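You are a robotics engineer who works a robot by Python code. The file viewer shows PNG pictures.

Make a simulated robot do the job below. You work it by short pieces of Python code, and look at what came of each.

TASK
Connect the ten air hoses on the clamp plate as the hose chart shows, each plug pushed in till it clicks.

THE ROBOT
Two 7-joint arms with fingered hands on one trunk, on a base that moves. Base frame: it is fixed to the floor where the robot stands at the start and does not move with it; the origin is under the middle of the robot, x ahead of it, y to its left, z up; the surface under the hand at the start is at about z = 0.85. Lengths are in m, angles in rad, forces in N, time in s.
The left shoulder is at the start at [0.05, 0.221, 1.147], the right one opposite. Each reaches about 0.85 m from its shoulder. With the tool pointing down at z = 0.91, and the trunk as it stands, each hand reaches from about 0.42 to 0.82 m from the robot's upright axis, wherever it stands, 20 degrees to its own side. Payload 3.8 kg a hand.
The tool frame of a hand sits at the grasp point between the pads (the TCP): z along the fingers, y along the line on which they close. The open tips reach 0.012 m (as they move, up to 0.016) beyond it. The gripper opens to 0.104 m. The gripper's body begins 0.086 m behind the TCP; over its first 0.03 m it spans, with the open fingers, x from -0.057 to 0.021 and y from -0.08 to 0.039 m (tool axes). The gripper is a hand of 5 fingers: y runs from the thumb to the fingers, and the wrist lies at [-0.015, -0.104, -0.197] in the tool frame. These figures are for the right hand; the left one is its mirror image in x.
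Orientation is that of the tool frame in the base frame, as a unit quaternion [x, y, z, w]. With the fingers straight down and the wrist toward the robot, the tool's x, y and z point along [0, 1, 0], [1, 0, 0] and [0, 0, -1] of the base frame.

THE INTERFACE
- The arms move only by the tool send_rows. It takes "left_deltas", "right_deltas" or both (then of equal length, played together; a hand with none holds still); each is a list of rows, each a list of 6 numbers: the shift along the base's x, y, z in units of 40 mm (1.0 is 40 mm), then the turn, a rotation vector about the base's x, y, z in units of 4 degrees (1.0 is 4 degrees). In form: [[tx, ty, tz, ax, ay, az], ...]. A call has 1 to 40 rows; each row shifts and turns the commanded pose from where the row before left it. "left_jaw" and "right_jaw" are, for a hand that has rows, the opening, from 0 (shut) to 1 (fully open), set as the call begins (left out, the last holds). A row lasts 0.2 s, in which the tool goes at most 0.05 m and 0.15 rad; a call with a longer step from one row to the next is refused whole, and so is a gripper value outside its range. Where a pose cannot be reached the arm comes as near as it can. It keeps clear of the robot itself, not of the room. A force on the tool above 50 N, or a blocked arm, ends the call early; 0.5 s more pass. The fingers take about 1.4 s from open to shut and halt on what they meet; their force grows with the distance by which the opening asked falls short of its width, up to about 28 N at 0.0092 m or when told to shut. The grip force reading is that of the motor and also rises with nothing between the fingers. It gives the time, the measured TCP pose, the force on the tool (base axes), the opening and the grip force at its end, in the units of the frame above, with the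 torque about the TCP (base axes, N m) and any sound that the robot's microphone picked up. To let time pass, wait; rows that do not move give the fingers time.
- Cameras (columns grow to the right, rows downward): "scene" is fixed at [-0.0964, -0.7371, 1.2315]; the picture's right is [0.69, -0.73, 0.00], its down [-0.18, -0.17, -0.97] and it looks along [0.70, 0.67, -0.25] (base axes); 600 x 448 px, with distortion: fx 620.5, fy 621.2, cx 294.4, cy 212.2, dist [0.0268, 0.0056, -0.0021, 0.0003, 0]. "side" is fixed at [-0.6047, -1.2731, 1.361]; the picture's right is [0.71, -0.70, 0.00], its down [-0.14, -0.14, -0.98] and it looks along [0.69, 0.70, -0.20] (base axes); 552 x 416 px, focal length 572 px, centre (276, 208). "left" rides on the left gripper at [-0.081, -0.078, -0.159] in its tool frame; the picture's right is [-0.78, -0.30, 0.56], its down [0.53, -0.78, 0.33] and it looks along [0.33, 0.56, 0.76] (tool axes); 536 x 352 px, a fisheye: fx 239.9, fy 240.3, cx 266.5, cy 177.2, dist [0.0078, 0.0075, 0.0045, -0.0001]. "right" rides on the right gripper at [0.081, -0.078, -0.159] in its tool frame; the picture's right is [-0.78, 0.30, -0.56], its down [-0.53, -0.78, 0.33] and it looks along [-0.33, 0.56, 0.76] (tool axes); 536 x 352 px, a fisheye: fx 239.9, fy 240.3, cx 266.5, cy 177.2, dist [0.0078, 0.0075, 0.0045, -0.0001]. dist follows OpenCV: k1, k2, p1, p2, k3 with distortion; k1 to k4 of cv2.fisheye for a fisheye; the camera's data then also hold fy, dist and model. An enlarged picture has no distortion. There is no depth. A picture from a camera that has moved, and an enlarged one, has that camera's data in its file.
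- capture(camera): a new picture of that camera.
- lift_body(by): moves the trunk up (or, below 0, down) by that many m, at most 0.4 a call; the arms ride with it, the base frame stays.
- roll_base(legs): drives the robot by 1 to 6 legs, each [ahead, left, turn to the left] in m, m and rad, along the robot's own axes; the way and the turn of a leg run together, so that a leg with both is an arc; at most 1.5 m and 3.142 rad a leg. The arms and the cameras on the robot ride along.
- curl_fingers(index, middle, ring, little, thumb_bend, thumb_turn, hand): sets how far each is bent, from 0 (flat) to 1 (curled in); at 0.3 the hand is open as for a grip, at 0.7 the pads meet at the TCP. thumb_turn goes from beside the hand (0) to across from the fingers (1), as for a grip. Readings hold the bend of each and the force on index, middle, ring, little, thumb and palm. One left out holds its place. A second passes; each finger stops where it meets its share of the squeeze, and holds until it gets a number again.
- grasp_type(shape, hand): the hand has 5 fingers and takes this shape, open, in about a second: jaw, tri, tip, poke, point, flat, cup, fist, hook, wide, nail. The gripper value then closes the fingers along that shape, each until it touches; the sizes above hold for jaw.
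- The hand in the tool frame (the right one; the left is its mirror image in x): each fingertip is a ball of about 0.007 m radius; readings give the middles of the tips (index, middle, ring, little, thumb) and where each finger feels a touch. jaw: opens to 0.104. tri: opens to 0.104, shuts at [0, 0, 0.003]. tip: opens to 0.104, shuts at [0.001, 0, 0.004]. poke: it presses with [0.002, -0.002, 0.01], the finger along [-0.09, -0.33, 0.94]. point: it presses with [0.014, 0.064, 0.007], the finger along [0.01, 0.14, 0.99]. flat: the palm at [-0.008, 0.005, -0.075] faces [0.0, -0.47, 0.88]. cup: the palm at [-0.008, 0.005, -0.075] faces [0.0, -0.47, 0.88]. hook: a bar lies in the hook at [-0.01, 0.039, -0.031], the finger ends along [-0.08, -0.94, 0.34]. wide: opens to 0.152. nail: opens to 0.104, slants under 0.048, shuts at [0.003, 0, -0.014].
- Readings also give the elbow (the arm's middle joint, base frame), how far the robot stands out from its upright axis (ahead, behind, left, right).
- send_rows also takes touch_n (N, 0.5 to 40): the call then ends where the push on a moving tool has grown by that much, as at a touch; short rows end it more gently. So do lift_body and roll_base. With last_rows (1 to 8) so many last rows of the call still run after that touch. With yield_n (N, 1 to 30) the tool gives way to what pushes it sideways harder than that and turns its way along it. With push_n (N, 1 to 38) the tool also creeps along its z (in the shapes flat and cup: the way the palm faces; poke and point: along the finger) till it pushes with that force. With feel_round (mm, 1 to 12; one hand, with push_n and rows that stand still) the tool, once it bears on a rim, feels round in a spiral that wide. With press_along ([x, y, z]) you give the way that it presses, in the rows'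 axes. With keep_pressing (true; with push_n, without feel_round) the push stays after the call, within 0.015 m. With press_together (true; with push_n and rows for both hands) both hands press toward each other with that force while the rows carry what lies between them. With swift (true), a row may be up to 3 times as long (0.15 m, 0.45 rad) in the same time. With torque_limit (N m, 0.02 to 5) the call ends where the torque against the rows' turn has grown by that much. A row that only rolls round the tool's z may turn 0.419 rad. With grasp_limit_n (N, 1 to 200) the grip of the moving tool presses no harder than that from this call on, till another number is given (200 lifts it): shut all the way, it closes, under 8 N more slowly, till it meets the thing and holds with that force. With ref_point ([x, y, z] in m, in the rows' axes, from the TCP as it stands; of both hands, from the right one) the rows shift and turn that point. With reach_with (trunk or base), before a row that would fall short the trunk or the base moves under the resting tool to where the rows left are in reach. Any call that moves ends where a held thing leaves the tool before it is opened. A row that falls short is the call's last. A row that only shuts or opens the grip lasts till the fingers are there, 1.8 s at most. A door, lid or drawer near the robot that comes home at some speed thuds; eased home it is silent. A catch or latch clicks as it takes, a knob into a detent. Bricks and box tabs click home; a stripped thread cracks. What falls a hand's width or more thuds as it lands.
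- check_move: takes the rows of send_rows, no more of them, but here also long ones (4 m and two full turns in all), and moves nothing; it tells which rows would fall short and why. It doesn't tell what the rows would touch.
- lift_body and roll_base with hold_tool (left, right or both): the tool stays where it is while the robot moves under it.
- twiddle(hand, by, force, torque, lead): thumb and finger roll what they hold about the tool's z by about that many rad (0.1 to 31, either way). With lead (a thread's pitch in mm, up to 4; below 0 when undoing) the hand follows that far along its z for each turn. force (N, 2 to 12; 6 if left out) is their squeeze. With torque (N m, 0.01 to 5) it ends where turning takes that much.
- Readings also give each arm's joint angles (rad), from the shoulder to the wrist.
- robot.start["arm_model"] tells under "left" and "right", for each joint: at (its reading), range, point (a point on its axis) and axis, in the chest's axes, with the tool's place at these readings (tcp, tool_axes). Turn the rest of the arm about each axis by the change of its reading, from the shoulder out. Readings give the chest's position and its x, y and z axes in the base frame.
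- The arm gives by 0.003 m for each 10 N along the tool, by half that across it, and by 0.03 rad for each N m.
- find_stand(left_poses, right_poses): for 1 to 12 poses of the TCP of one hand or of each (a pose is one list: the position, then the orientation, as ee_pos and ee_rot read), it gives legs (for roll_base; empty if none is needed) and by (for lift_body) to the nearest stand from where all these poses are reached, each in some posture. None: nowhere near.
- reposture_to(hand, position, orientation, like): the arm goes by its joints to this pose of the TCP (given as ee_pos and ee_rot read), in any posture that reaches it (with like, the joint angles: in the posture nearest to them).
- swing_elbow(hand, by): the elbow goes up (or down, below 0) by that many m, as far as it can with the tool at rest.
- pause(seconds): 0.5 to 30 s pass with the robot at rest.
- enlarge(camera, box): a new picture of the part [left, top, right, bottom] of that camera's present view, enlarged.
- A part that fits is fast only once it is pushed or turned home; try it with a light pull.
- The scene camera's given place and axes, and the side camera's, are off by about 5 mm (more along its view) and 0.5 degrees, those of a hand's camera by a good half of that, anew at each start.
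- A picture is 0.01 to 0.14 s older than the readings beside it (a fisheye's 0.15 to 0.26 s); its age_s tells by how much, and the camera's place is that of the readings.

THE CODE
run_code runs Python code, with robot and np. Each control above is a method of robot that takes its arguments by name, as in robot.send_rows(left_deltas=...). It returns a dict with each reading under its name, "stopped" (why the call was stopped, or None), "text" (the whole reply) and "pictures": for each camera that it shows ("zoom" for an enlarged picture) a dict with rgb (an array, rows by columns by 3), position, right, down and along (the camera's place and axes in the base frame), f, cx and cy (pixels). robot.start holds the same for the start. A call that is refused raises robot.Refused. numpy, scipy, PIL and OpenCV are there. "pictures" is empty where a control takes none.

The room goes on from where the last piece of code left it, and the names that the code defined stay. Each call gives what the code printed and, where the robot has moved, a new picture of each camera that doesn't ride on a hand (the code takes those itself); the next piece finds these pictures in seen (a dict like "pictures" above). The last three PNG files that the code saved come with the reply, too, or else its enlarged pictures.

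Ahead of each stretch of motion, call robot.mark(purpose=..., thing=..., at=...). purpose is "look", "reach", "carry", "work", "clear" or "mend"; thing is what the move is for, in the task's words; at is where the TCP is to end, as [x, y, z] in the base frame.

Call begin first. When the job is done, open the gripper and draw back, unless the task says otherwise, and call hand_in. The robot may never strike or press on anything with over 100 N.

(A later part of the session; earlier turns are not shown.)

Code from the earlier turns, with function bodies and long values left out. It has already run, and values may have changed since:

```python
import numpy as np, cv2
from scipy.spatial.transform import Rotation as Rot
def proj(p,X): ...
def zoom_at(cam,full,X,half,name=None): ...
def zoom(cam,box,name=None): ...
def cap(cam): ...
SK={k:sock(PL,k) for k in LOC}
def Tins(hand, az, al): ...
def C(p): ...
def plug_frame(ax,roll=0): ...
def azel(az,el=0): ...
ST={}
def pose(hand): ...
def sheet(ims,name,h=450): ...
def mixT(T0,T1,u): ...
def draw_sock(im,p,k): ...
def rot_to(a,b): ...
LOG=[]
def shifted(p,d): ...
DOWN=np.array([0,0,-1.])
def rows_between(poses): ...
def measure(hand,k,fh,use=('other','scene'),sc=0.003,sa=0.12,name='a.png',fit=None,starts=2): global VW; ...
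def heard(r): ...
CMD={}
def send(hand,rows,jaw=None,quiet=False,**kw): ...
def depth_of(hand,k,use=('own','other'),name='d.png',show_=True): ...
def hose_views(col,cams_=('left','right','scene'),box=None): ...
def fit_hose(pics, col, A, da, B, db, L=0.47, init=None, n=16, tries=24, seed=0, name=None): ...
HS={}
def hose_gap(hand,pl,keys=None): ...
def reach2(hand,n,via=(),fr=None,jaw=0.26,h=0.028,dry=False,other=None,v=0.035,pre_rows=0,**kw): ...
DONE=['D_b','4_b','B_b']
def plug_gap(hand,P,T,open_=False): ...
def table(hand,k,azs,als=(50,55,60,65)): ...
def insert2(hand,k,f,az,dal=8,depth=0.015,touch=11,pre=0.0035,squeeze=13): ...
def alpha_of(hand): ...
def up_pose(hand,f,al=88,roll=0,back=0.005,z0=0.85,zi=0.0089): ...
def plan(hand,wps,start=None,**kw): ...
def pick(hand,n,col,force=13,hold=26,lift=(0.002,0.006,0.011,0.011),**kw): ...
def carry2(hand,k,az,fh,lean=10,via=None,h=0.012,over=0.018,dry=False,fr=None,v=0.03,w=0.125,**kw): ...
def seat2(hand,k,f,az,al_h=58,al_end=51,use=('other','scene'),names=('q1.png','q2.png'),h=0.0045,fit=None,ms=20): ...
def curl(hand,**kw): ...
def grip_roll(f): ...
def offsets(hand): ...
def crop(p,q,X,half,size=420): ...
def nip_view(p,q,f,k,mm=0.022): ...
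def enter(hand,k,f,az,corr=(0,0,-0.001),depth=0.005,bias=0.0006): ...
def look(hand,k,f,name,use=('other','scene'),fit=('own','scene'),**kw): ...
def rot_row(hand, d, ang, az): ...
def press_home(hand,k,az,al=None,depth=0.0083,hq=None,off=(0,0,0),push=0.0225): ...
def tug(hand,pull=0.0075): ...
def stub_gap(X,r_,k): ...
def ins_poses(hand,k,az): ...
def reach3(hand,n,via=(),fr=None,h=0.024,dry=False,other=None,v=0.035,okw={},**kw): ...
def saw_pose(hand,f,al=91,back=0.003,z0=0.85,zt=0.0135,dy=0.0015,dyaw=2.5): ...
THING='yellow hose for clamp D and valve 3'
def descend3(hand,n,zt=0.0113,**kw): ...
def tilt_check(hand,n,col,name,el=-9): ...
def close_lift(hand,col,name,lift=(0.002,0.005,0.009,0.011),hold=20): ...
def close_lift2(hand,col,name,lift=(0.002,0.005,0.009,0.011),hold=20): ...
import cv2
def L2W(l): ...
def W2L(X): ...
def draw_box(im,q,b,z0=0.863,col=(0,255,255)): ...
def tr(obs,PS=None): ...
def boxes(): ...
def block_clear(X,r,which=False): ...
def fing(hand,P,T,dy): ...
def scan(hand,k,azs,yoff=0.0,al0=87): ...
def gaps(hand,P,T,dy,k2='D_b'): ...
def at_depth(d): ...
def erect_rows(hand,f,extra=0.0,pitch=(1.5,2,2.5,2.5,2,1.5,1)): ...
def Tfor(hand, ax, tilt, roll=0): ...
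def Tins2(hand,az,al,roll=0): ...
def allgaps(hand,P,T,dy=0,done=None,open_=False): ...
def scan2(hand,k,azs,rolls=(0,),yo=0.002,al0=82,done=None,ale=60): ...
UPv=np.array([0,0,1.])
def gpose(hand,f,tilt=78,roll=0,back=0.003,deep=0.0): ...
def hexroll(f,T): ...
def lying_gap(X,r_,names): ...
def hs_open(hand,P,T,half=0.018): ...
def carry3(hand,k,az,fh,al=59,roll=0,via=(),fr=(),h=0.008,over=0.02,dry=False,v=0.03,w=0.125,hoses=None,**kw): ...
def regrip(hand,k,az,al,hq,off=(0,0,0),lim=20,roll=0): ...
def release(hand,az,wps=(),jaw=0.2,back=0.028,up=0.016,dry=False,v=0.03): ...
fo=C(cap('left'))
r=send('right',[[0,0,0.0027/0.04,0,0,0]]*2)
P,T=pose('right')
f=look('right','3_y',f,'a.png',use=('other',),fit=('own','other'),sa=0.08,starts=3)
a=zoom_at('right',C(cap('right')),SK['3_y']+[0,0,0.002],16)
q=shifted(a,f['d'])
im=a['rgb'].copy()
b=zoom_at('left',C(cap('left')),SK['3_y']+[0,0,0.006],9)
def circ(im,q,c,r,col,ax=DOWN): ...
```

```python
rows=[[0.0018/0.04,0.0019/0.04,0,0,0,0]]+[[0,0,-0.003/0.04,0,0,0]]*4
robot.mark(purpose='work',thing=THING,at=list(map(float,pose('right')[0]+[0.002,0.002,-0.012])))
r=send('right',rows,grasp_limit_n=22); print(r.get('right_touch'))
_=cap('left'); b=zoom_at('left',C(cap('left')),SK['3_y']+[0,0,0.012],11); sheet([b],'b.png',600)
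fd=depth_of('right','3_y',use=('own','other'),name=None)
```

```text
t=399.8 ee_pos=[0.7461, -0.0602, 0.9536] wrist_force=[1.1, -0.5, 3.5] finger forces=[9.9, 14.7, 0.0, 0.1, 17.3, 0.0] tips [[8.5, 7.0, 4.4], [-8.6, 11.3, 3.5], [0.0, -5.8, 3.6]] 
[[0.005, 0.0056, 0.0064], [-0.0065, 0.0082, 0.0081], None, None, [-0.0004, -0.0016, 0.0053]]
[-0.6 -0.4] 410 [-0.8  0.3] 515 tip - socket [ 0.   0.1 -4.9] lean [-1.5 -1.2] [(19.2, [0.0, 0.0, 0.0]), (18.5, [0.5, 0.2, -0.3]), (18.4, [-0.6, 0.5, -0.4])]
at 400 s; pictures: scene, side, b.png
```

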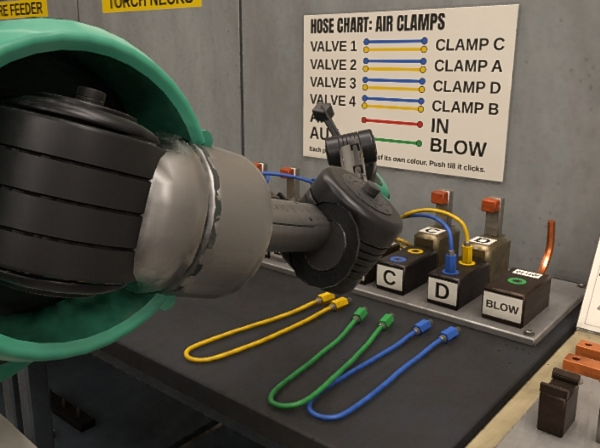

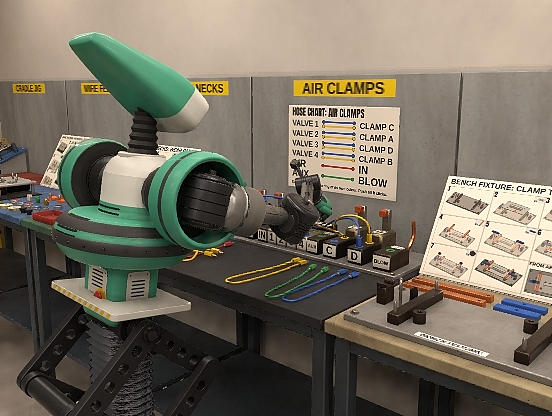

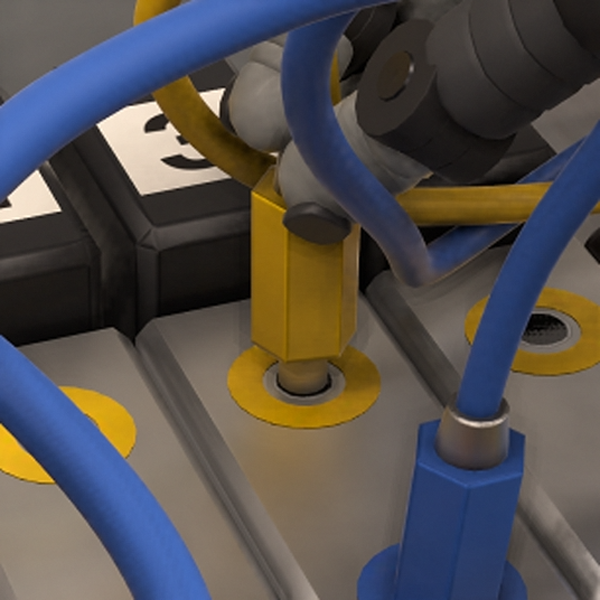

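```python
def push(hand,az,down=0.026,back=0.003,off=(0,0,0),n=6):
    robot.mark(purpose='work',thing=THING,at=list(map(float,pose(hand)[0]-[0,0,0.009])))
    d=(-back*azel(az)+np.array(off)+[0,0,-down])/n
    r=send(hand,[[*map(float,d/0.04),0,0,0]]*n); print(heard(r),r.get(hand+'_touch'),ST[hand+'_ft_torque']); return r
r=push('right',78,down=0.027,back=0.002,off=(-0.0015,0,0))
print(pose('right')[0]-CMD['right'][0])
```

```text
t=401.4 ee_pos=[0.7435, -0.0607, 0.9453] wrist_force=[2.3, 0.0, 29.1] finger forces=[20.4, 21.9, 0.1, 0.1, 26.1, 0.0] tips [[7.5, 8.6, 4.4], [-6.9, 11.6, 4.2], [0.0, -5.8, 3.6]] ['heard: snap']
['heard: snap'] [[0.0043, 0.0064, 0.005], [-0.0062, 0.009, 0.0084], None, None, [-0.0008, -0.003, 0.0051]] [0.01, -0.21, 0.0]
[0.00011582 0.0008563  0.0217    ]
at 401 s; pictures: scene, side
```

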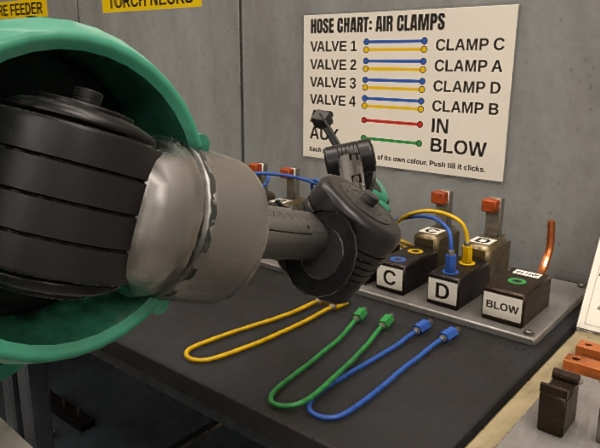

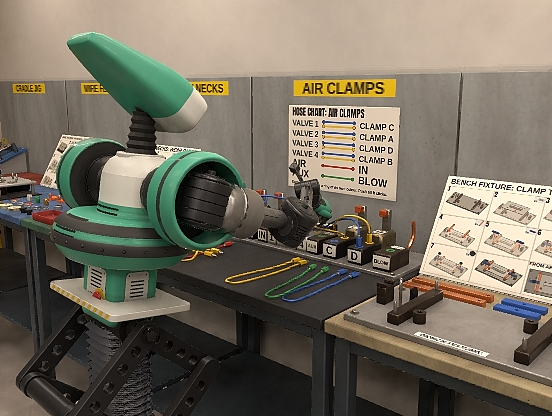

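```python
r=tug('right',0.0135); print(heard(r))
_=cap('left'); b=zoom_at('left',C(cap('left')),SK['3_y']+[0,0,0.012],11); sheet([b],'b.png',600)
fd=depth_of('right','3_y',use=('own','other'),name=None)
```

```text
t=402.5 ee_pos=[0.7457, -0.0599, 0.9564] wrist_force=[1.3, -1.7, -4.7] finger forces=[3.2, 15.9, 0.0, 0.1, 13.1, 0.0] tips [[6.3, 6.5, 5.1], [-6.9, 11.6, 4.2], [-1.3, -6.2, 3.5]] 
[]
[-0.7 -0.2] 412 [-2.1  1.4] 505 tip - socket [ 1.8  0.4 -1.1] lean [-1.3  0.4] [(16.6, [0.0, 0.0, 0.0]), (15.1, [-1.6, 0.5, 0.8]), (14.1, [-1.6, 0.5, 0.8])]
at 403 s; pictures: scene, side, b.png
```

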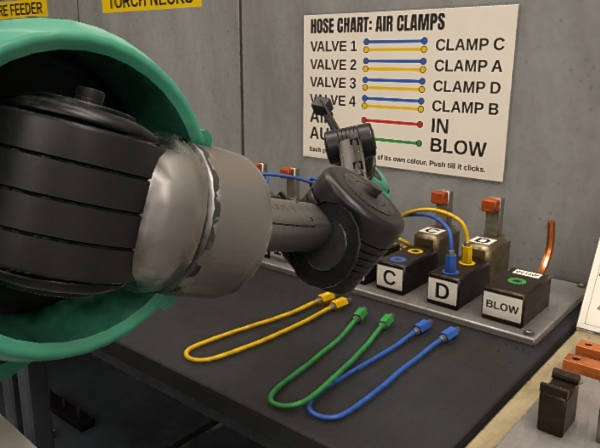

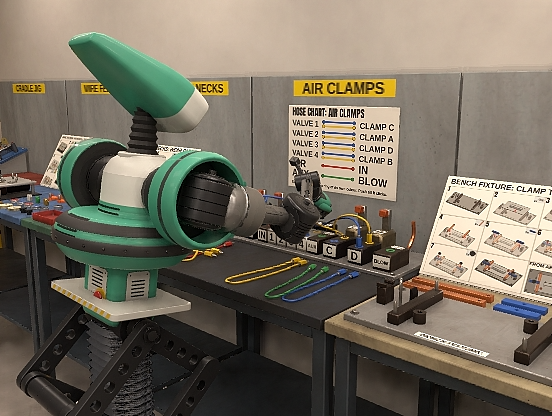

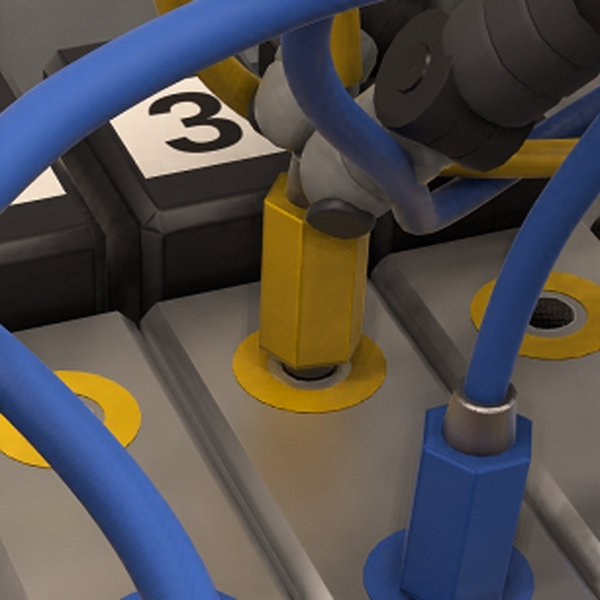

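```python
fo=C(cap('left')); b=zoom_at('left',fo,SK['3_y']+[0,0,0.012],11); c=zoom_at('scene',C(cap('scene')),(SK['D_y']+SK['D_b'])/2+[0,0,0.012],30); d=zoom_at('left',fo,(SK['4_b']+SK['3_b'])/2+[0,0,0.012],18)
sheet([b,c,d],'b.png',560)
print(LOG[-1])
```

```text
t: 402.5
left_ee_pos: [0.5625, 0.029, 0.9616]
left_ee_rot: [0.665, 0.679, -0.18, 0.255]
left_wrist_force: [0.4, 0.2, -0.1]
left_ft_torque: [0.0, -0.02, -0.01]
left_finger_gap: 0.0237
left_grip_force: 0.1
left_shape: tri
left_bend: [0.61, 0.61, 0.95, 0.96, 0.6, 1.0]
left_finger forces: [0.0, 0.0, 0.0, 0.0, 0.0, 0.0]
left_fingertips: [[-0.009, 0.018, 0.0041], [0.0099, 0.0179, 0.0037], [0.0253, -0.0069, -0.0553], [0.0371, -0.0076, -0.0616], [-0.0003, -0.0205, 0.0026]]
left_joint angles: [1.012, 1.326, -0.935, 2.011, 1.318, -0.648, 0.916]
left_elbow: [0.1508, 0.3238, 1.0996]
right_ee_pos: [0.7457, -0.0599, 0.9564]
right_ee_rot: [0.728, 0.588, 0.273, -0.222]
right_wrist_force: [1.3, -1.7, -4.7]
right_ft_torque: [-0.06, -0.09, 0.01]
right_finger_gap: 0.0
right_grip_force: 22.1
right_shape: tri
right_bend: [0.69, 0.66, 1.0, 1.0, 0.71, 1.0]
right_finger forces: [3.2, 15.9, 0.0, 0.1, 13.1, 0.0]
right_fingertips: [[0.0063, 0.0065, 0.0051], [-0.0069, 0.0116, 0.0042], [-0.0249, -0.0039, -0.0656], [-0.0372, -0.0062, -0.0696], [-0.0013, -0.0062, 0.0035]]
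right_touch: [[0.0007, 0.0049, 0.0076], [-0.0077, 0.0093, 0.0103], -, -, [-0.0005, -0.0019, 0.0035]]
right_joint angles: [1.37, -0.005, -1.016, 0.859, 0.721, -0.826, 1.244]
right_elbow: [0.3477, -0.3708, 1.0632]
right joints allow a turn about the tool's z of: [0.524, -0.524]
trunk travel left (down, up): [-0.225, 0.231]
robot x, y, heading: [0.0204, -0.1781, -0.002]
stands out: [0.771, 0.34, 0.571, 0.303]
chest position: [0.0316, -0.177, 1.151]
chest axes: [[0.9897, -0.0018, -0.1432], [0.0017, 1.0, -0.0002], [0.1432, -0.0001, 0.9897]]
at 403 s; pictures: b.png
```

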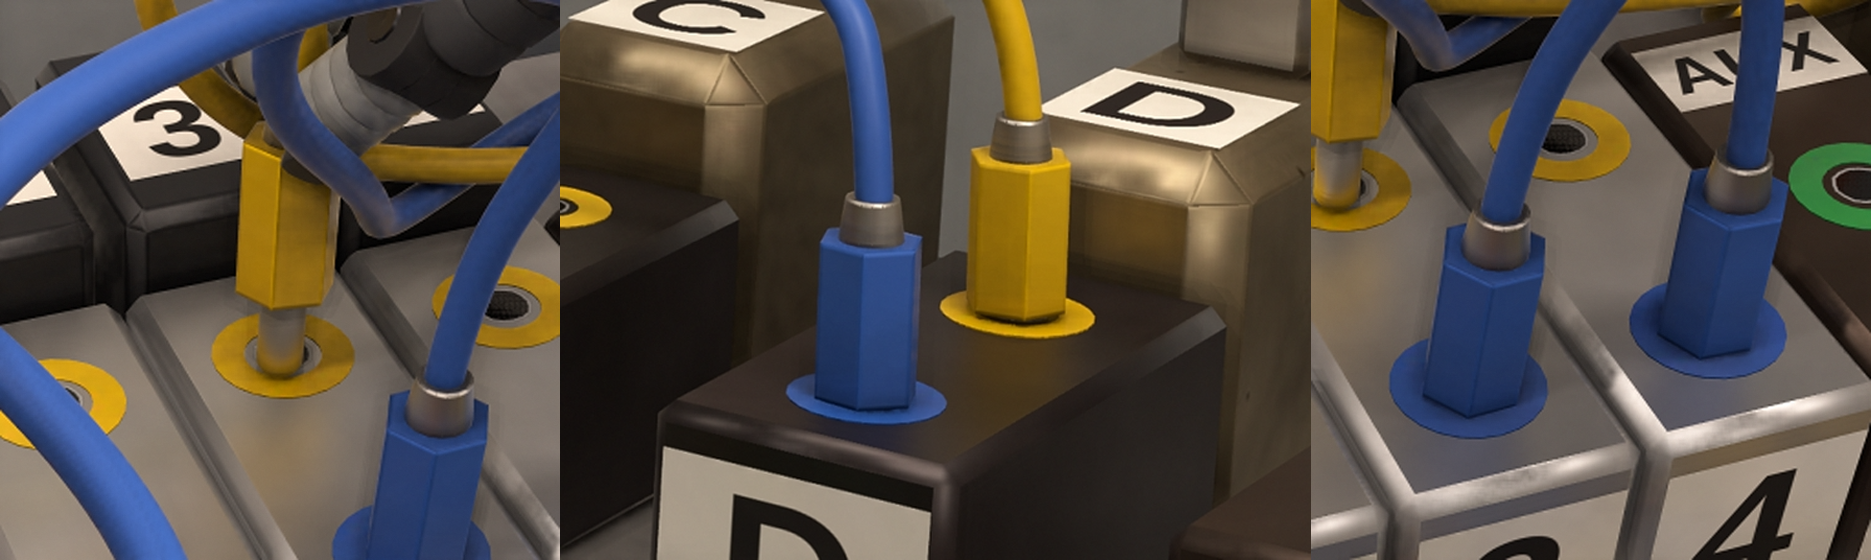

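```python
robot.mark(purpose='work',thing=THING,at=list(map(float,pose('right')[0]+[0,0,0.02])))
r=send('right',[[0,0,0.0055/0.04,0,0,0]]*3); print(r.get('right_touch'))
P,T=pose('right'); f['ct']=np.array([-0.0095,-0.002,0.0187]); f['at']=T.T@DOWN
_=cap('left'); f=look('right','3_y',f,'a.png',use=('other','side'),fit=('own','other'),sa=0.1,starts=4)
fo=C(cap('left')); a=zoom_at('left',fo,SK['3_y']+[0,0,0.03],30); b=zoom_at('right',C(cap('right')),SK['3_y']+[0,0,0.02],50); sheet([a,b],'b.png',700)
```

```text
t=404.1 ee_pos=[0.7451, -0.061, 0.9763] wrist_force=[-1.2, -0.3, -0.1] finger forces=[1.2, 9.3, 0.0, 0.0, 14.3, 0.0] tips [[9.1, 7.1, 5.1], [-8.5, 10.3, 4.4], [0.9, -6.7, 3.3]] 
[[0.0048, 0.004, 0.0082], [-0.0039, 0.0066, 0.011], None, None, [0.0008, -0.0029, 0.0056]]
held: centre [-10.1  -3.2  22.5] tilt 39.1 side -10.4 alts [(27.0, [0.0, 0.0, 0.0]), (26.5, [1.7, -0.7, -0.5]), (25.7, [1.3, -0.5, -0.4]), (25.6, [1.4, -0.6, -0.5])]
own shift [-0.2  0.6] 451 other [1.1 0.5] 755 | tip - socket (mm) [-6.5  4.4 14.5] lean (deg) [-9.9  4.1]
at 404 s; pictures: scene, side, a.png, b.png
```

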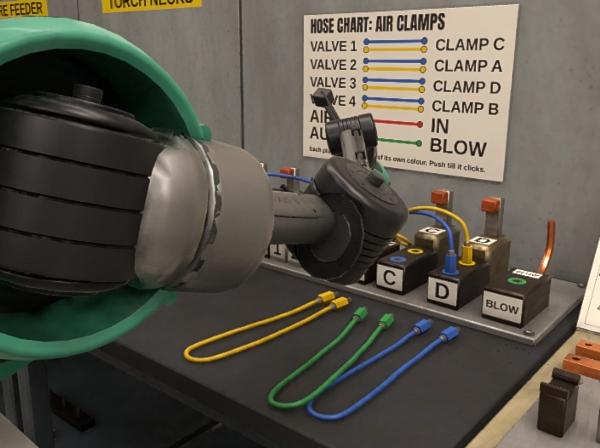

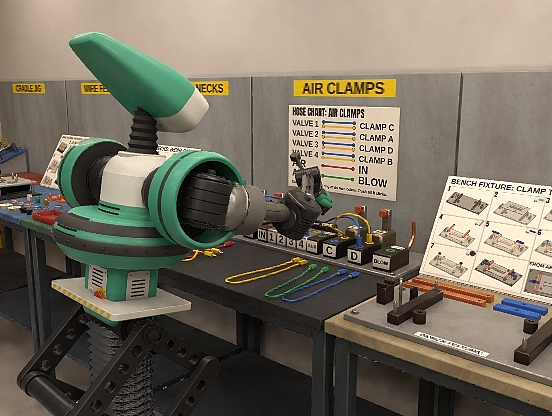

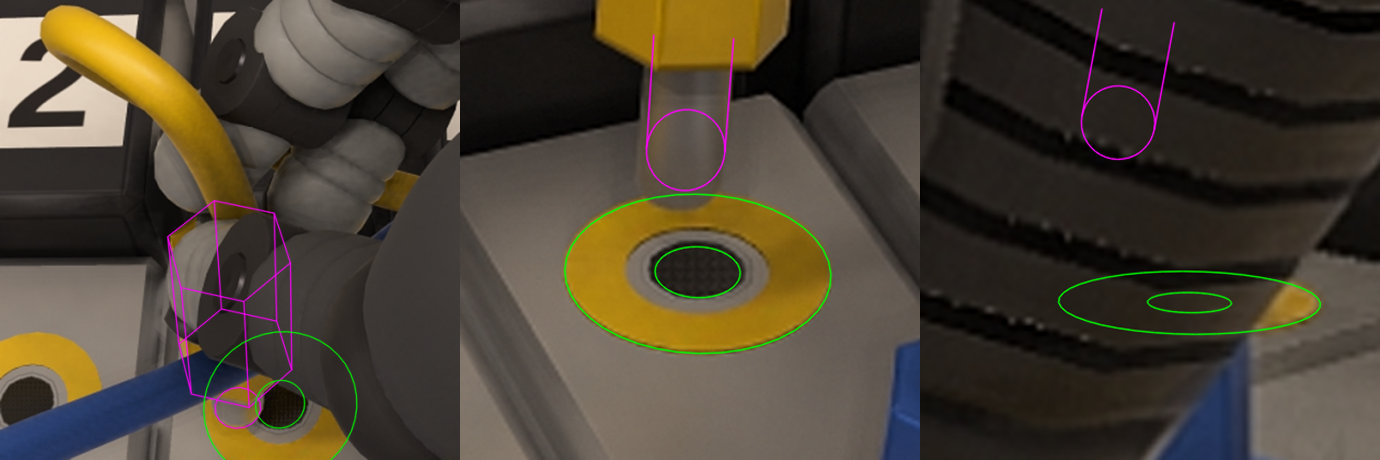

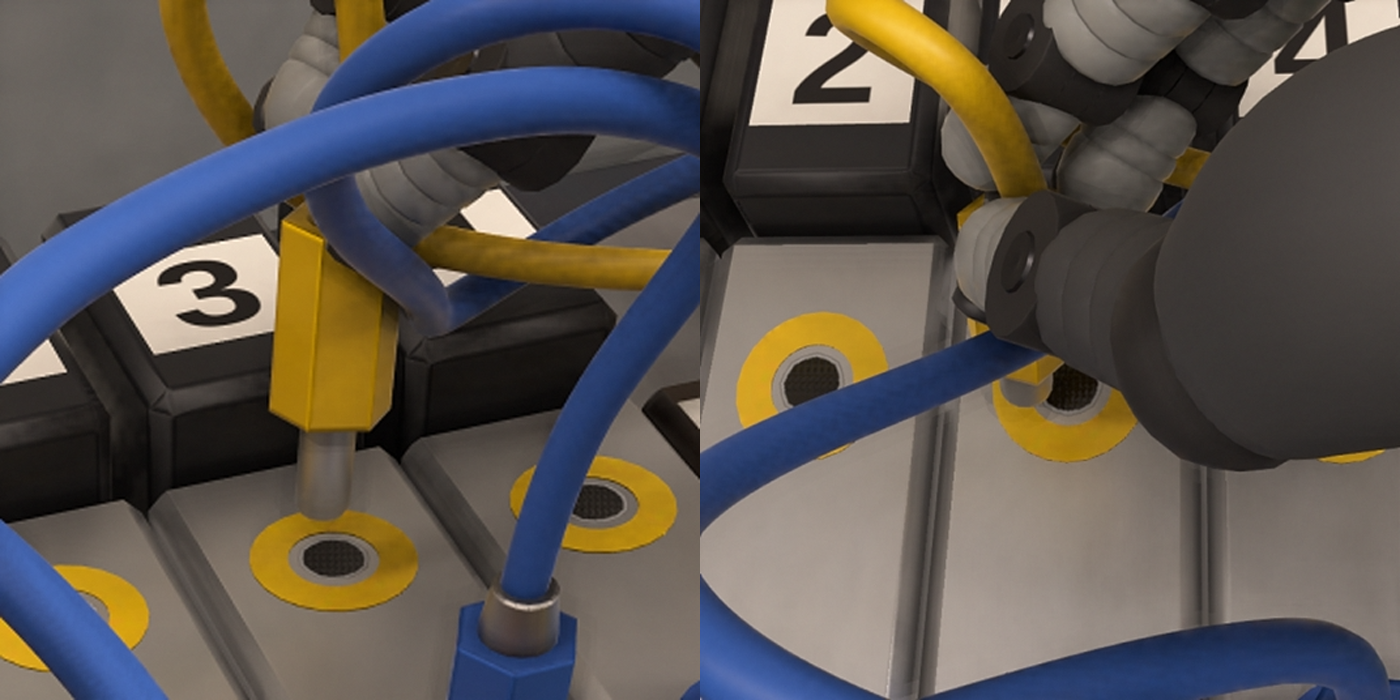

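```python
P,T=pose('right'); tipn=f['tip']+[0.001,-0.0002,-0.0018]; ax=f['ax']
rv=Rot.from_matrix(rot_to(ax,DOWN)).as_rotvec()*0.7; R=Rot.from_rotvec(rv).as_matrix(); T2=R@T; a=R@ax
P2=SK['3_y']-0.003*a-R@(tipn-P)
print(np.round((P2-P)*1000,1),allgaps('right',P2+0.017*a,T2,0))
robot.mark(purpose='work',thing=THING,at=list(map(float,P2)))
r=send('right',rows_between([(P,T),(P+(P2-P)*[0.4,0.4,0.2],mixT(T,T2,0.4)),(P+(P2-P)*[0.85,0.85,0.6],mixT(T,T2,0.85)),(P2,T2)]))
_=cap('left'); f=look('right','3_y',f,'a.png',use=('other',),fit=('own','other'),sa=0.08,starts=4)
b=zoom_at('right',C(cap('right')),SK['3_y']+[0,0,0.002],22); sheet([b],'b.png',500)
```

```text
[-0.8 -1.6 -9.1] [17 27 19 14]
t=405.1 ee_pos=[0.7431, -0.0634, 0.9676] wrist_force=[0.9, -0.6, -0.3] finger forces=[1.4, 9.3, 0.0, 0.1, 14.7, 0.0] tips [[9.0, 5.9, 4.7], [-8.5, 10.3, 4.4], [0.9, -6.7, 3.3]] 
held: centre [-7.7 -4.3 20.5] tilt 38.9 side -10.2 alts [(18.2, [0.0, 0.0, 0.0]), (18.0, [-0.0, 0.0, 0.0]), (17.2, [-0.1, -0.0, 0.0]), (15.8, [-0.2, -0.1, 0.0])]
own shift [-1.   0.5] 355 other [1.5 0.8] 769 | tip - socket (mm) [-2.7  0.6  7.9] lean (deg) [-2.6  1.4]
at 405 s; pictures: scene, side, a.png, b.png
```

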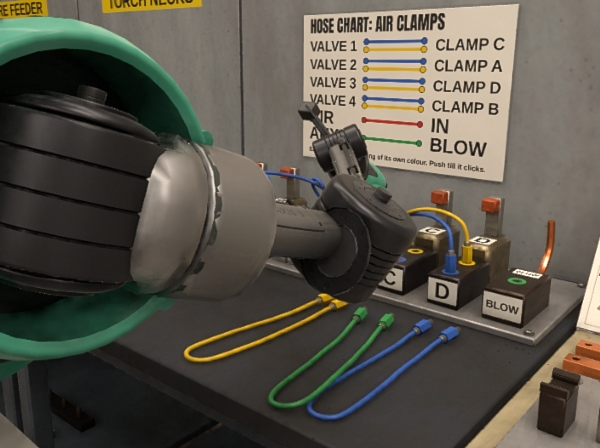

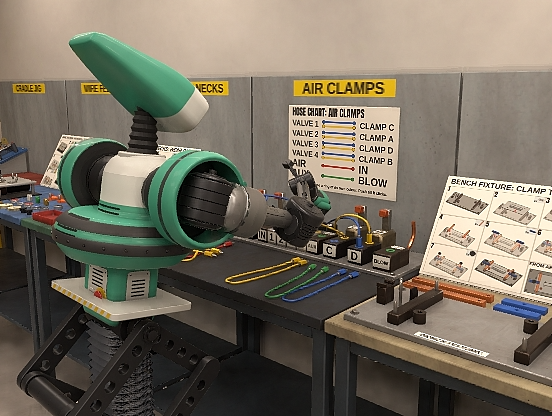

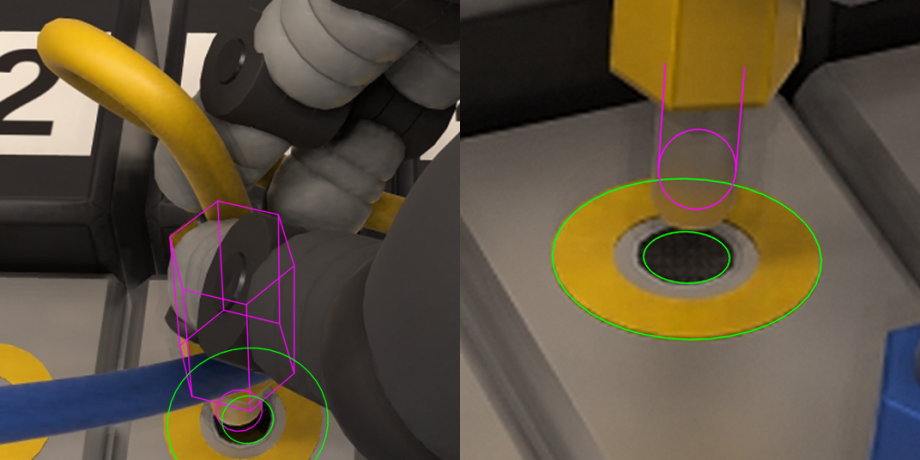

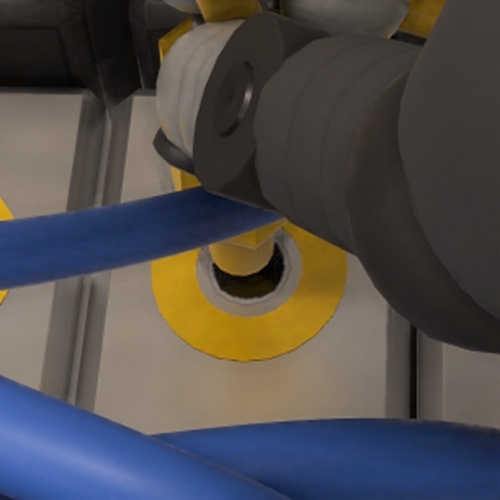

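```python
rows=[[0.0026/0.04,-0.0002/0.04,-0.003/0.04,0,0,0]]+[[0,0,-0.0032/0.04,0,0,0]]*4
robot.mark(purpose='work',thing=THING,at=list(map(float,pose('right')[0]+[0.002,0,-0.015])))
r=send('right',rows); print(r.get('right_touch'))
_=cap('left'); b=zoom_at('left',C(cap('left')),SK['3_y']+[0,0,0.012],11); sheet([b],'b.png',600)
fd=depth_of('right','3_y',use=('own','other'),name=None)
```

```text
t=406.6 ee_pos=[0.745, -0.063, 0.952] wrist_force=[-2.7, 0.9, 3.2] finger forces=[0.4, 8.6, 0.1, 0.0, 21.4, 0.1] tips [[14.5, 5.7, 4.4], [-10.3, 8.4, 3.7], [4.5, -6.1, 2.3]] 
[[0.0071, 0.0045, 0.0085], [-0.0063, 0.0072, 0.0119], None, None, [0.0032, -0.0041, 0.0056]]
[2. 1.] 422 [0.3 0.9] 677 tip - socket [ 1.   0.7 -6.7] lean [0.1 0.8] [(22.1, [0.0, 0.0, 0.0]), (21.5, [-0.3, 0.1, 0.0]), (19.1, [-0.3, 0.0, 0.1])]
at 407 s; pictures: scene, side, b.png
```

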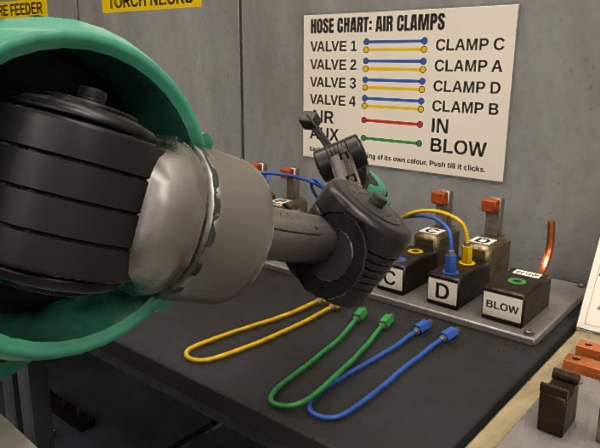

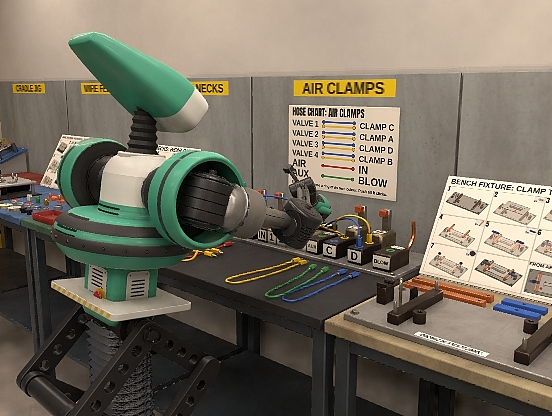

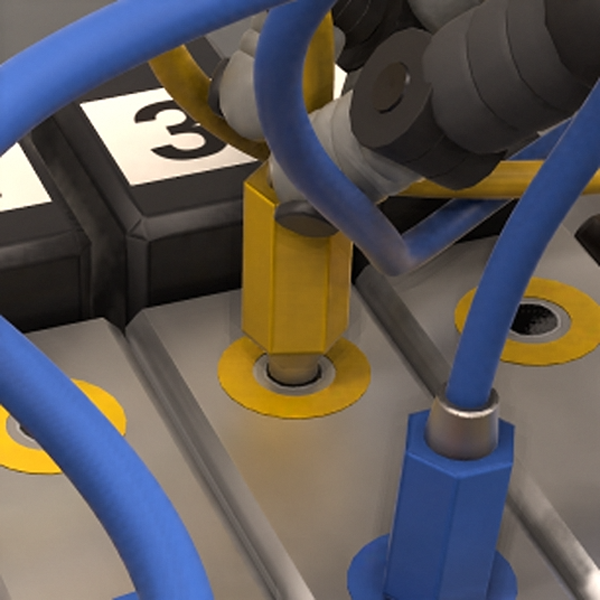

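```python
robot.mark(purpose='work',thing=THING,at=list(map(float,SK['3_y']+[0,0,0.032])))
r=regrip('right','3_y',78,41,0.0362,lim=22); print(r.get('right_touch'))
r=push('right',78,down=0.029,back=0.003)
_=cap('left'); b=zoom_at('left',C(cap('left')),SK['3_y']+[0,0,0.012],11); sheet([b],'b.png',600)
```

```text
t=408.6 ee_pos=[0.7458, -0.0583, 0.9497] wrist_force=[1.1, -0.2, 0.2] finger forces=[0.1, 0.1, 0.1, 0.1, 0.0, 0.1] tips [[7.6, 16.8, 4.2], [-8.2, 17.0, 4.3], [-0.8, -19.8, 2.8]] 
t=410.6 ee_pos=[0.7451, -0.0589, 0.9511] wrist_force=[2.5, 1.4, 2.2] finger forces=[3.4, 10.6, 0.0, 0.0, 15.3, 0.0] tips [[6.9, 0.7, 2.8], [-8.8, 9.9, 5.1], [1.2, -10.7, 1.3]] 
[[0.0033, -0.0007, 0.0017], [-0.0092, 0.0051, 0.0052], None, None, [-0.0016, -0.0062, 0.003]]
t=412.2 ee_pos=[0.7466, -0.0585, 0.9424] wrist_force=[7.2, 1.9, 31.8] finger forces=[11.8, 19.4, 0.0, 0.1, 23.6, 0.1] tips [[8.1, 2.1, 3.9], [-10.0, 8.8, 4.8], [3.0, -9.9, 3.6]] ['heard: snap']
['heard: snap'] [[0.0051, 0.0011, 0.0012], [-0.0084, 0.0058, 0.0077], None, None, [0.0012, -0.0065, 0.0032]] [-0.03, -0.06, 0.01]
at 412 s; pictures: scene, side, b.png
```

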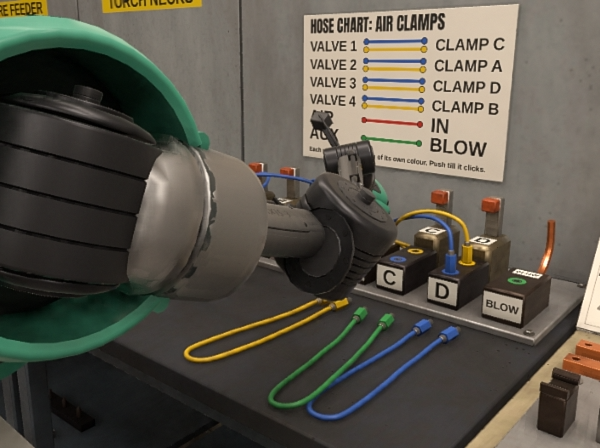

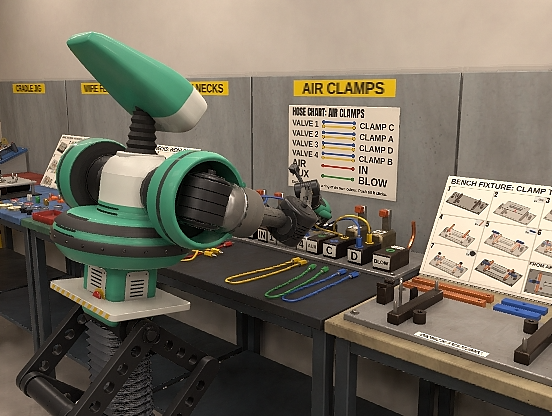

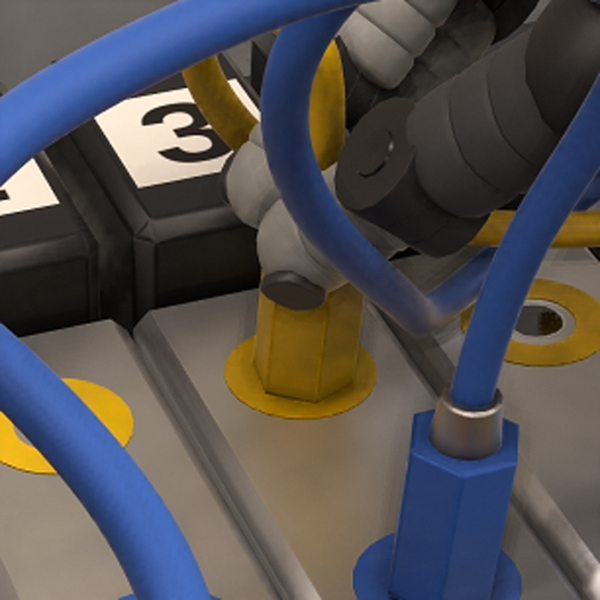

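```python
r=tug('right',0.0105); print(heard(r), pose('right')[0]-CMD['right'][0])
_=cap('left'); b=zoom_at('left',C(cap('left')),SK['3_y']+[0,0,0.012],11); sheet([b],'b.png',600)
```

```text
t=413.1 ee_pos=[0.7467, -0.06, 0.9456] wrist_force=[4.0, 2.3, -7.1] finger forces=[5.2, 14.4, 0.0, 0.1, 16.1, 0.0] tips [[8.1, 2.1, 3.9], [-10.0, 9.2, 5.8], [1.9, -9.0, 2.6]] 
[] [ 0.00152374  0.00123444 -0.0073    ]
at 413 s; pictures: scene, side, b.png
```

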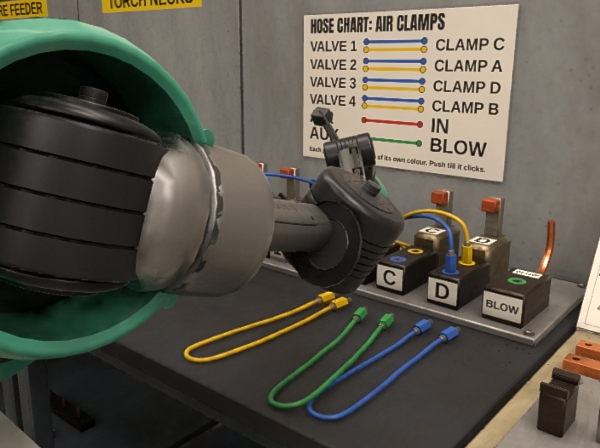

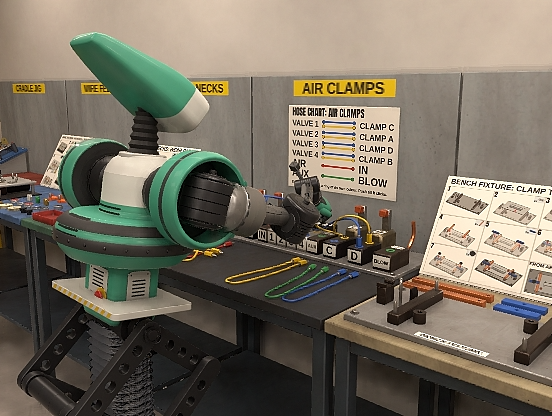

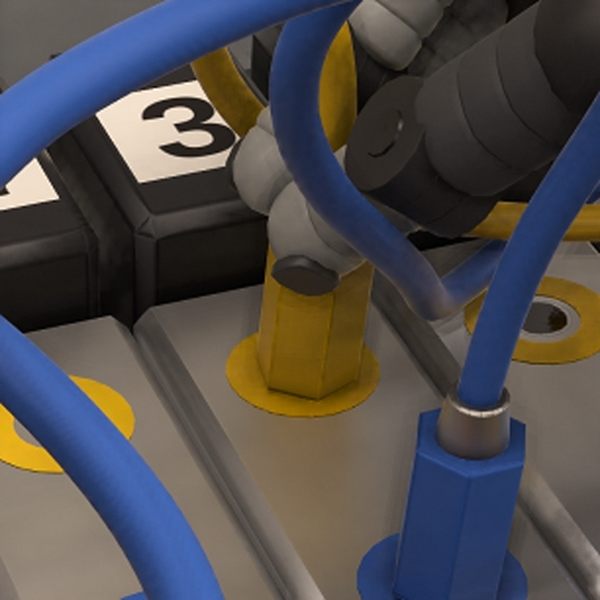

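```python
DONE.append('3_y'); TESTED=['D_y','3_y','D_b']
P,T=pose('right'); Tn=Tins('right',60,41)
r=release('right',78,[([0.715,-0.125,1.01],T),([0.65,-0.165,1.06],Tn)],up=0.028,back=0.02,v=0.03)
print(heard(r))
_=cap('side'); S1=cap('scene'); D1=cap('side'); pl_=cap('left'); pr_=cap('right'); sheet([pl_,pr_],'b.png',560)
```

```text
t=415.7 ee_pos=[0.6495, -0.1654, 1.0603] wrist_force=[0.2, 0.4, 0.8] finger forces=[0.1, 0.0, 0.0, 0.1, 0.0, 0.0] tips [[8.3, 17.5, 3.5], [-9.8, 16.8, 3.5], [-0.4, -18.5, 1.9]] 
[]
at 416 s; pictures: scene, side, b.png
```

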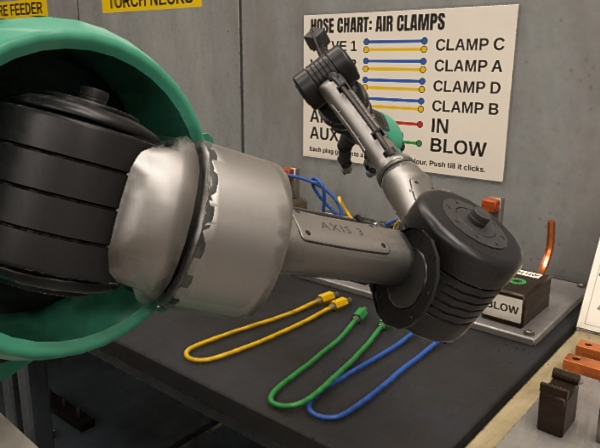

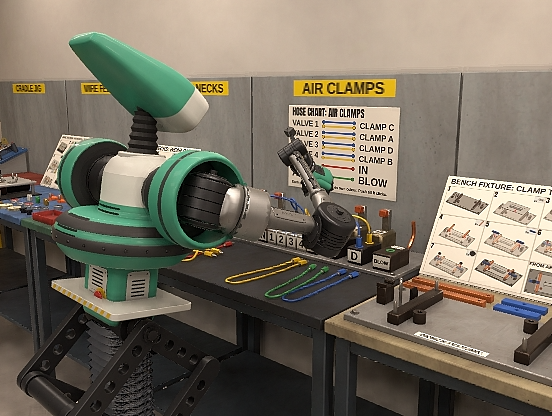

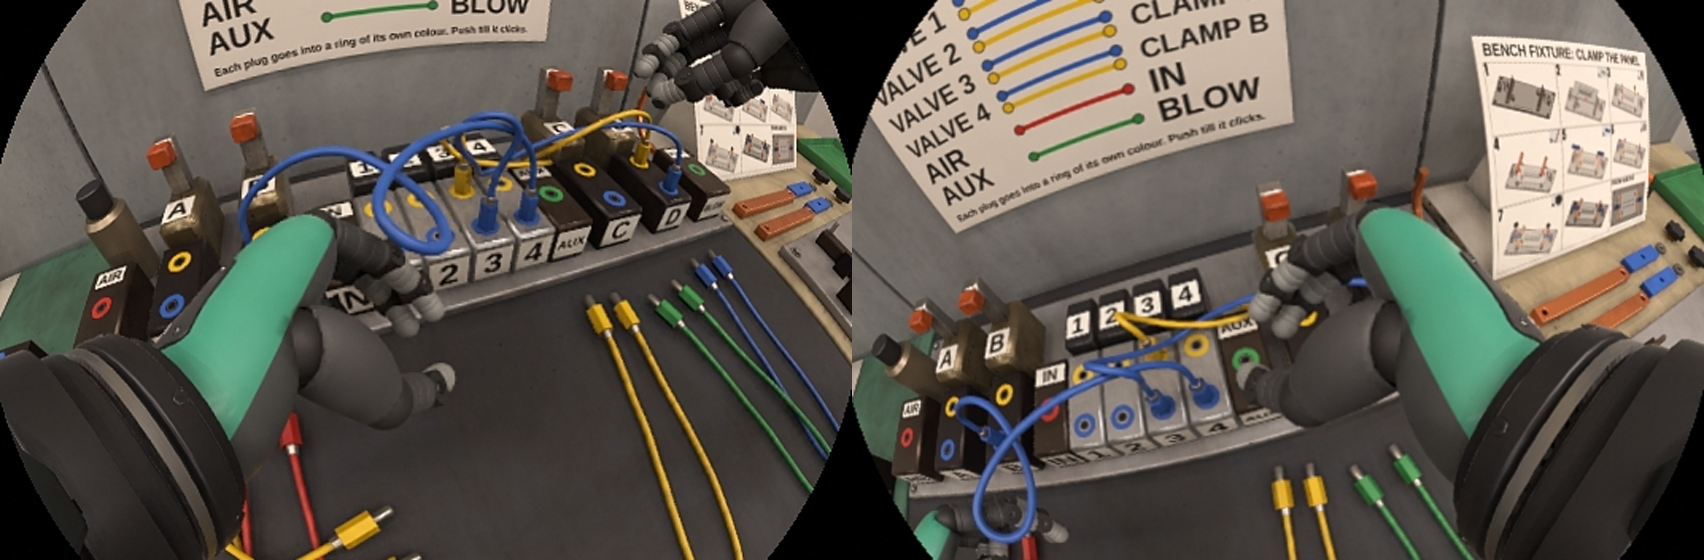

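```python
pa=zoom('left',[130,20,450,200]); pb=zoom('right',[50,150,330,350])
sheet([pa],'a.png',800); sheet([pb],'b.png',900)
print(pa['rgb'].shape,pb['rgb'].shape)
```

```text
(536, 536, 3) (536, 536, 3)
at 416 s; pictures: a.png, b.png
```

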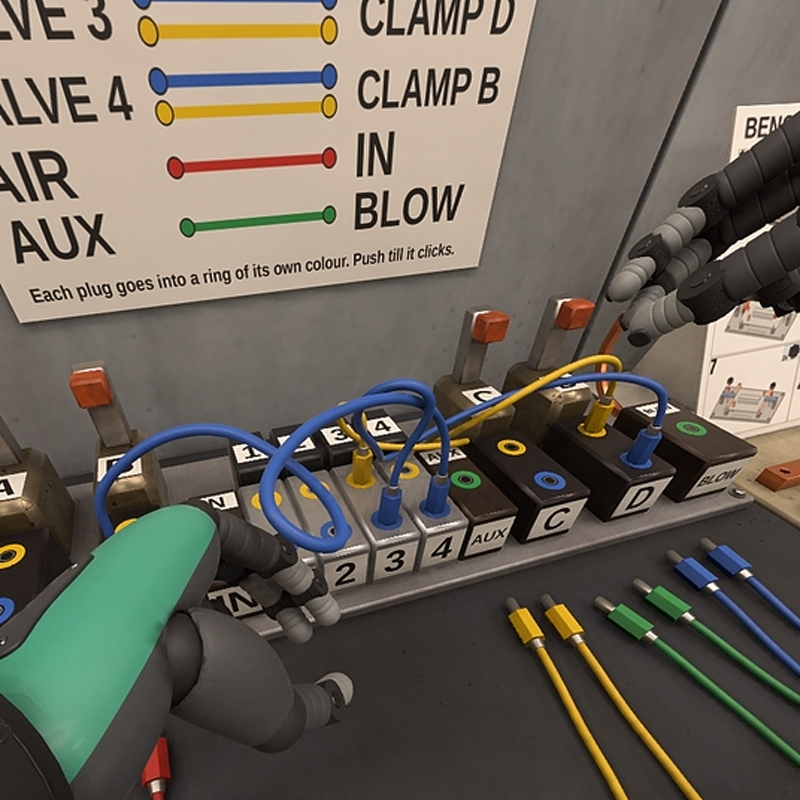

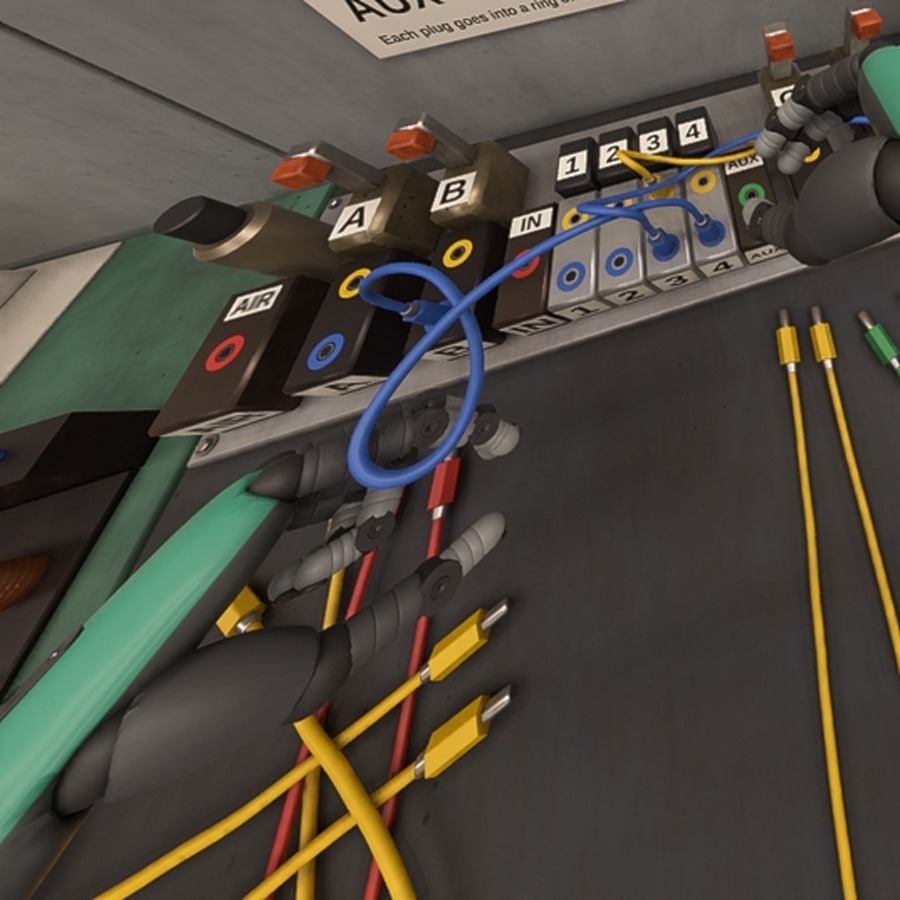

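```python
def resamp(X,n=20):
    X=np.array(X,float); s=np.r_[0,np.cumsum(np.linalg.norm(np.diff(X,axis=0),axis=1))]; return np.c_[[np.interp(np.linspace(0,s[-1],n),s,X[:,i]) for i in range(3)]].T
def refit_hose(key,ka,kb,ps,init=None,tries=3,L=0.47):
    HS[key]=fit_hose(ps,ka[-1],SK[ka]+0.033*UPv,UPv,SK[kb]+0.033*UPv,UPv,init=resamp(HS[key] if init is None else init),tries=tries,n=20,L=L)
    print(key,np.round(HS[key][::3],3).tolist())
def show_hoses(ps,name,h=560,keys=None):
    ims=[]
    for p in ps:
        im=p['rgb'].copy(); q=C(p)
        for k in keys or HS: [cv2.circle(im,(int(u),int(v)),1,(255,0,255),-1) for u,v in proj(q,resamp(HS[k],60)) if abs(u)<3000 and abs(v)<3000]
        ims.append(im)
    sheet(ims,name,h)
ps=[zoom('left',[150,20,450,200]),zoom('right',[50,130,340,350]),zoom('side',[230,170,400,275])]
HS.pop('y4',None)
refit_hose('4Bb','4_b','B_b',ps,[(0.693,-0.101,0.945),(0.69,-0.09,0.99),(0.675,-0.04,1.015),(0.65,0.01,1.02),(0.61,0.06,1.01),(0.575,0.06,0.995),(0.57,0.03,0.985),(0.60,0.02,0.985),(0.64,0.05,1.0),(0.67,0.10,1.0),(0.68,0.133,0.97),(0.68,0.133,0.945)])
refit_hose('3Db','3_b','D_b',ps,[(0.69,-0.059,0.945),(0.69,-0.05,0.99),(0.695,-0.015,1.0),(0.71,-0.01,0.975),(0.735,-0.06,0.955),(0.76,-0.13,0.955),(0.76,-0.2,0.975),(0.73,-0.27,0.985),(0.703,-0.3,0.945)])
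refit_hose('3Dy','3_y','D_y',ps,[(0.745,-0.056,0.945),(0.75,-0.045,0.98),(0.76,-0.025,0.975),(0.765,-0.04,0.945),(0.765,-0.1,0.935),(0.765,-0.17,0.95),(0.755,-0.24,0.985),(0.757,-0.285,0.98),(0.758,-0.297,0.945)])
show_hoses(ps,'a.png',560)
```

```text
costs [52.5 53.2 53.3]
4Bb [[0.693, -0.101, 0.945], [0.691, -0.088, 0.986], [0.681, -0.054, 1.01], [0.658, -0.024, 1.029], [0.622, -0.017, 1.052], [0.585, -0.01, 1.038], [0.602, 0.012, 1.01], [0.644, 0.027, 1.013], [0.674, 0.057, 1.019], [0.683, 0.099, 1.007], [0.681, 0.129, 0.974]]
costs [60.8 61.1 61.1]
3Db [[0.69, -0.059, 0.945], [0.681, -0.07, 0.986], [0.675, -0.058, 1.022], [0.695, -0.031, 1.006], [0.716, -0.047, 0.973], [0.729, -0.087, 0.957], [0.745, -0.129, 0.956], [0.756, -0.173, 0.959], [0.757, -0.219, 0.964], [0.739, -0.258, 0.973], [0.711, -0.291, 0.969]]
costs [82.5 84.5 84.7]
3Dy [[0.745, -0.056, 0.945], [0.757, -0.042, 0.975], [0.782, -0.03, 0.953], [0.778, -0.061, 0.928], [0.748, -0.091, 0.934], [0.713, -0.1, 0.96], [0.694, -0.123, 0.988], [0.701, -0.166, 0.999], [0.718, -0.209, 0.995], [0.738, -0.251, 0.989], [0.754, -0.288, 0.971]]
at 416 s; pictures: a.png
```

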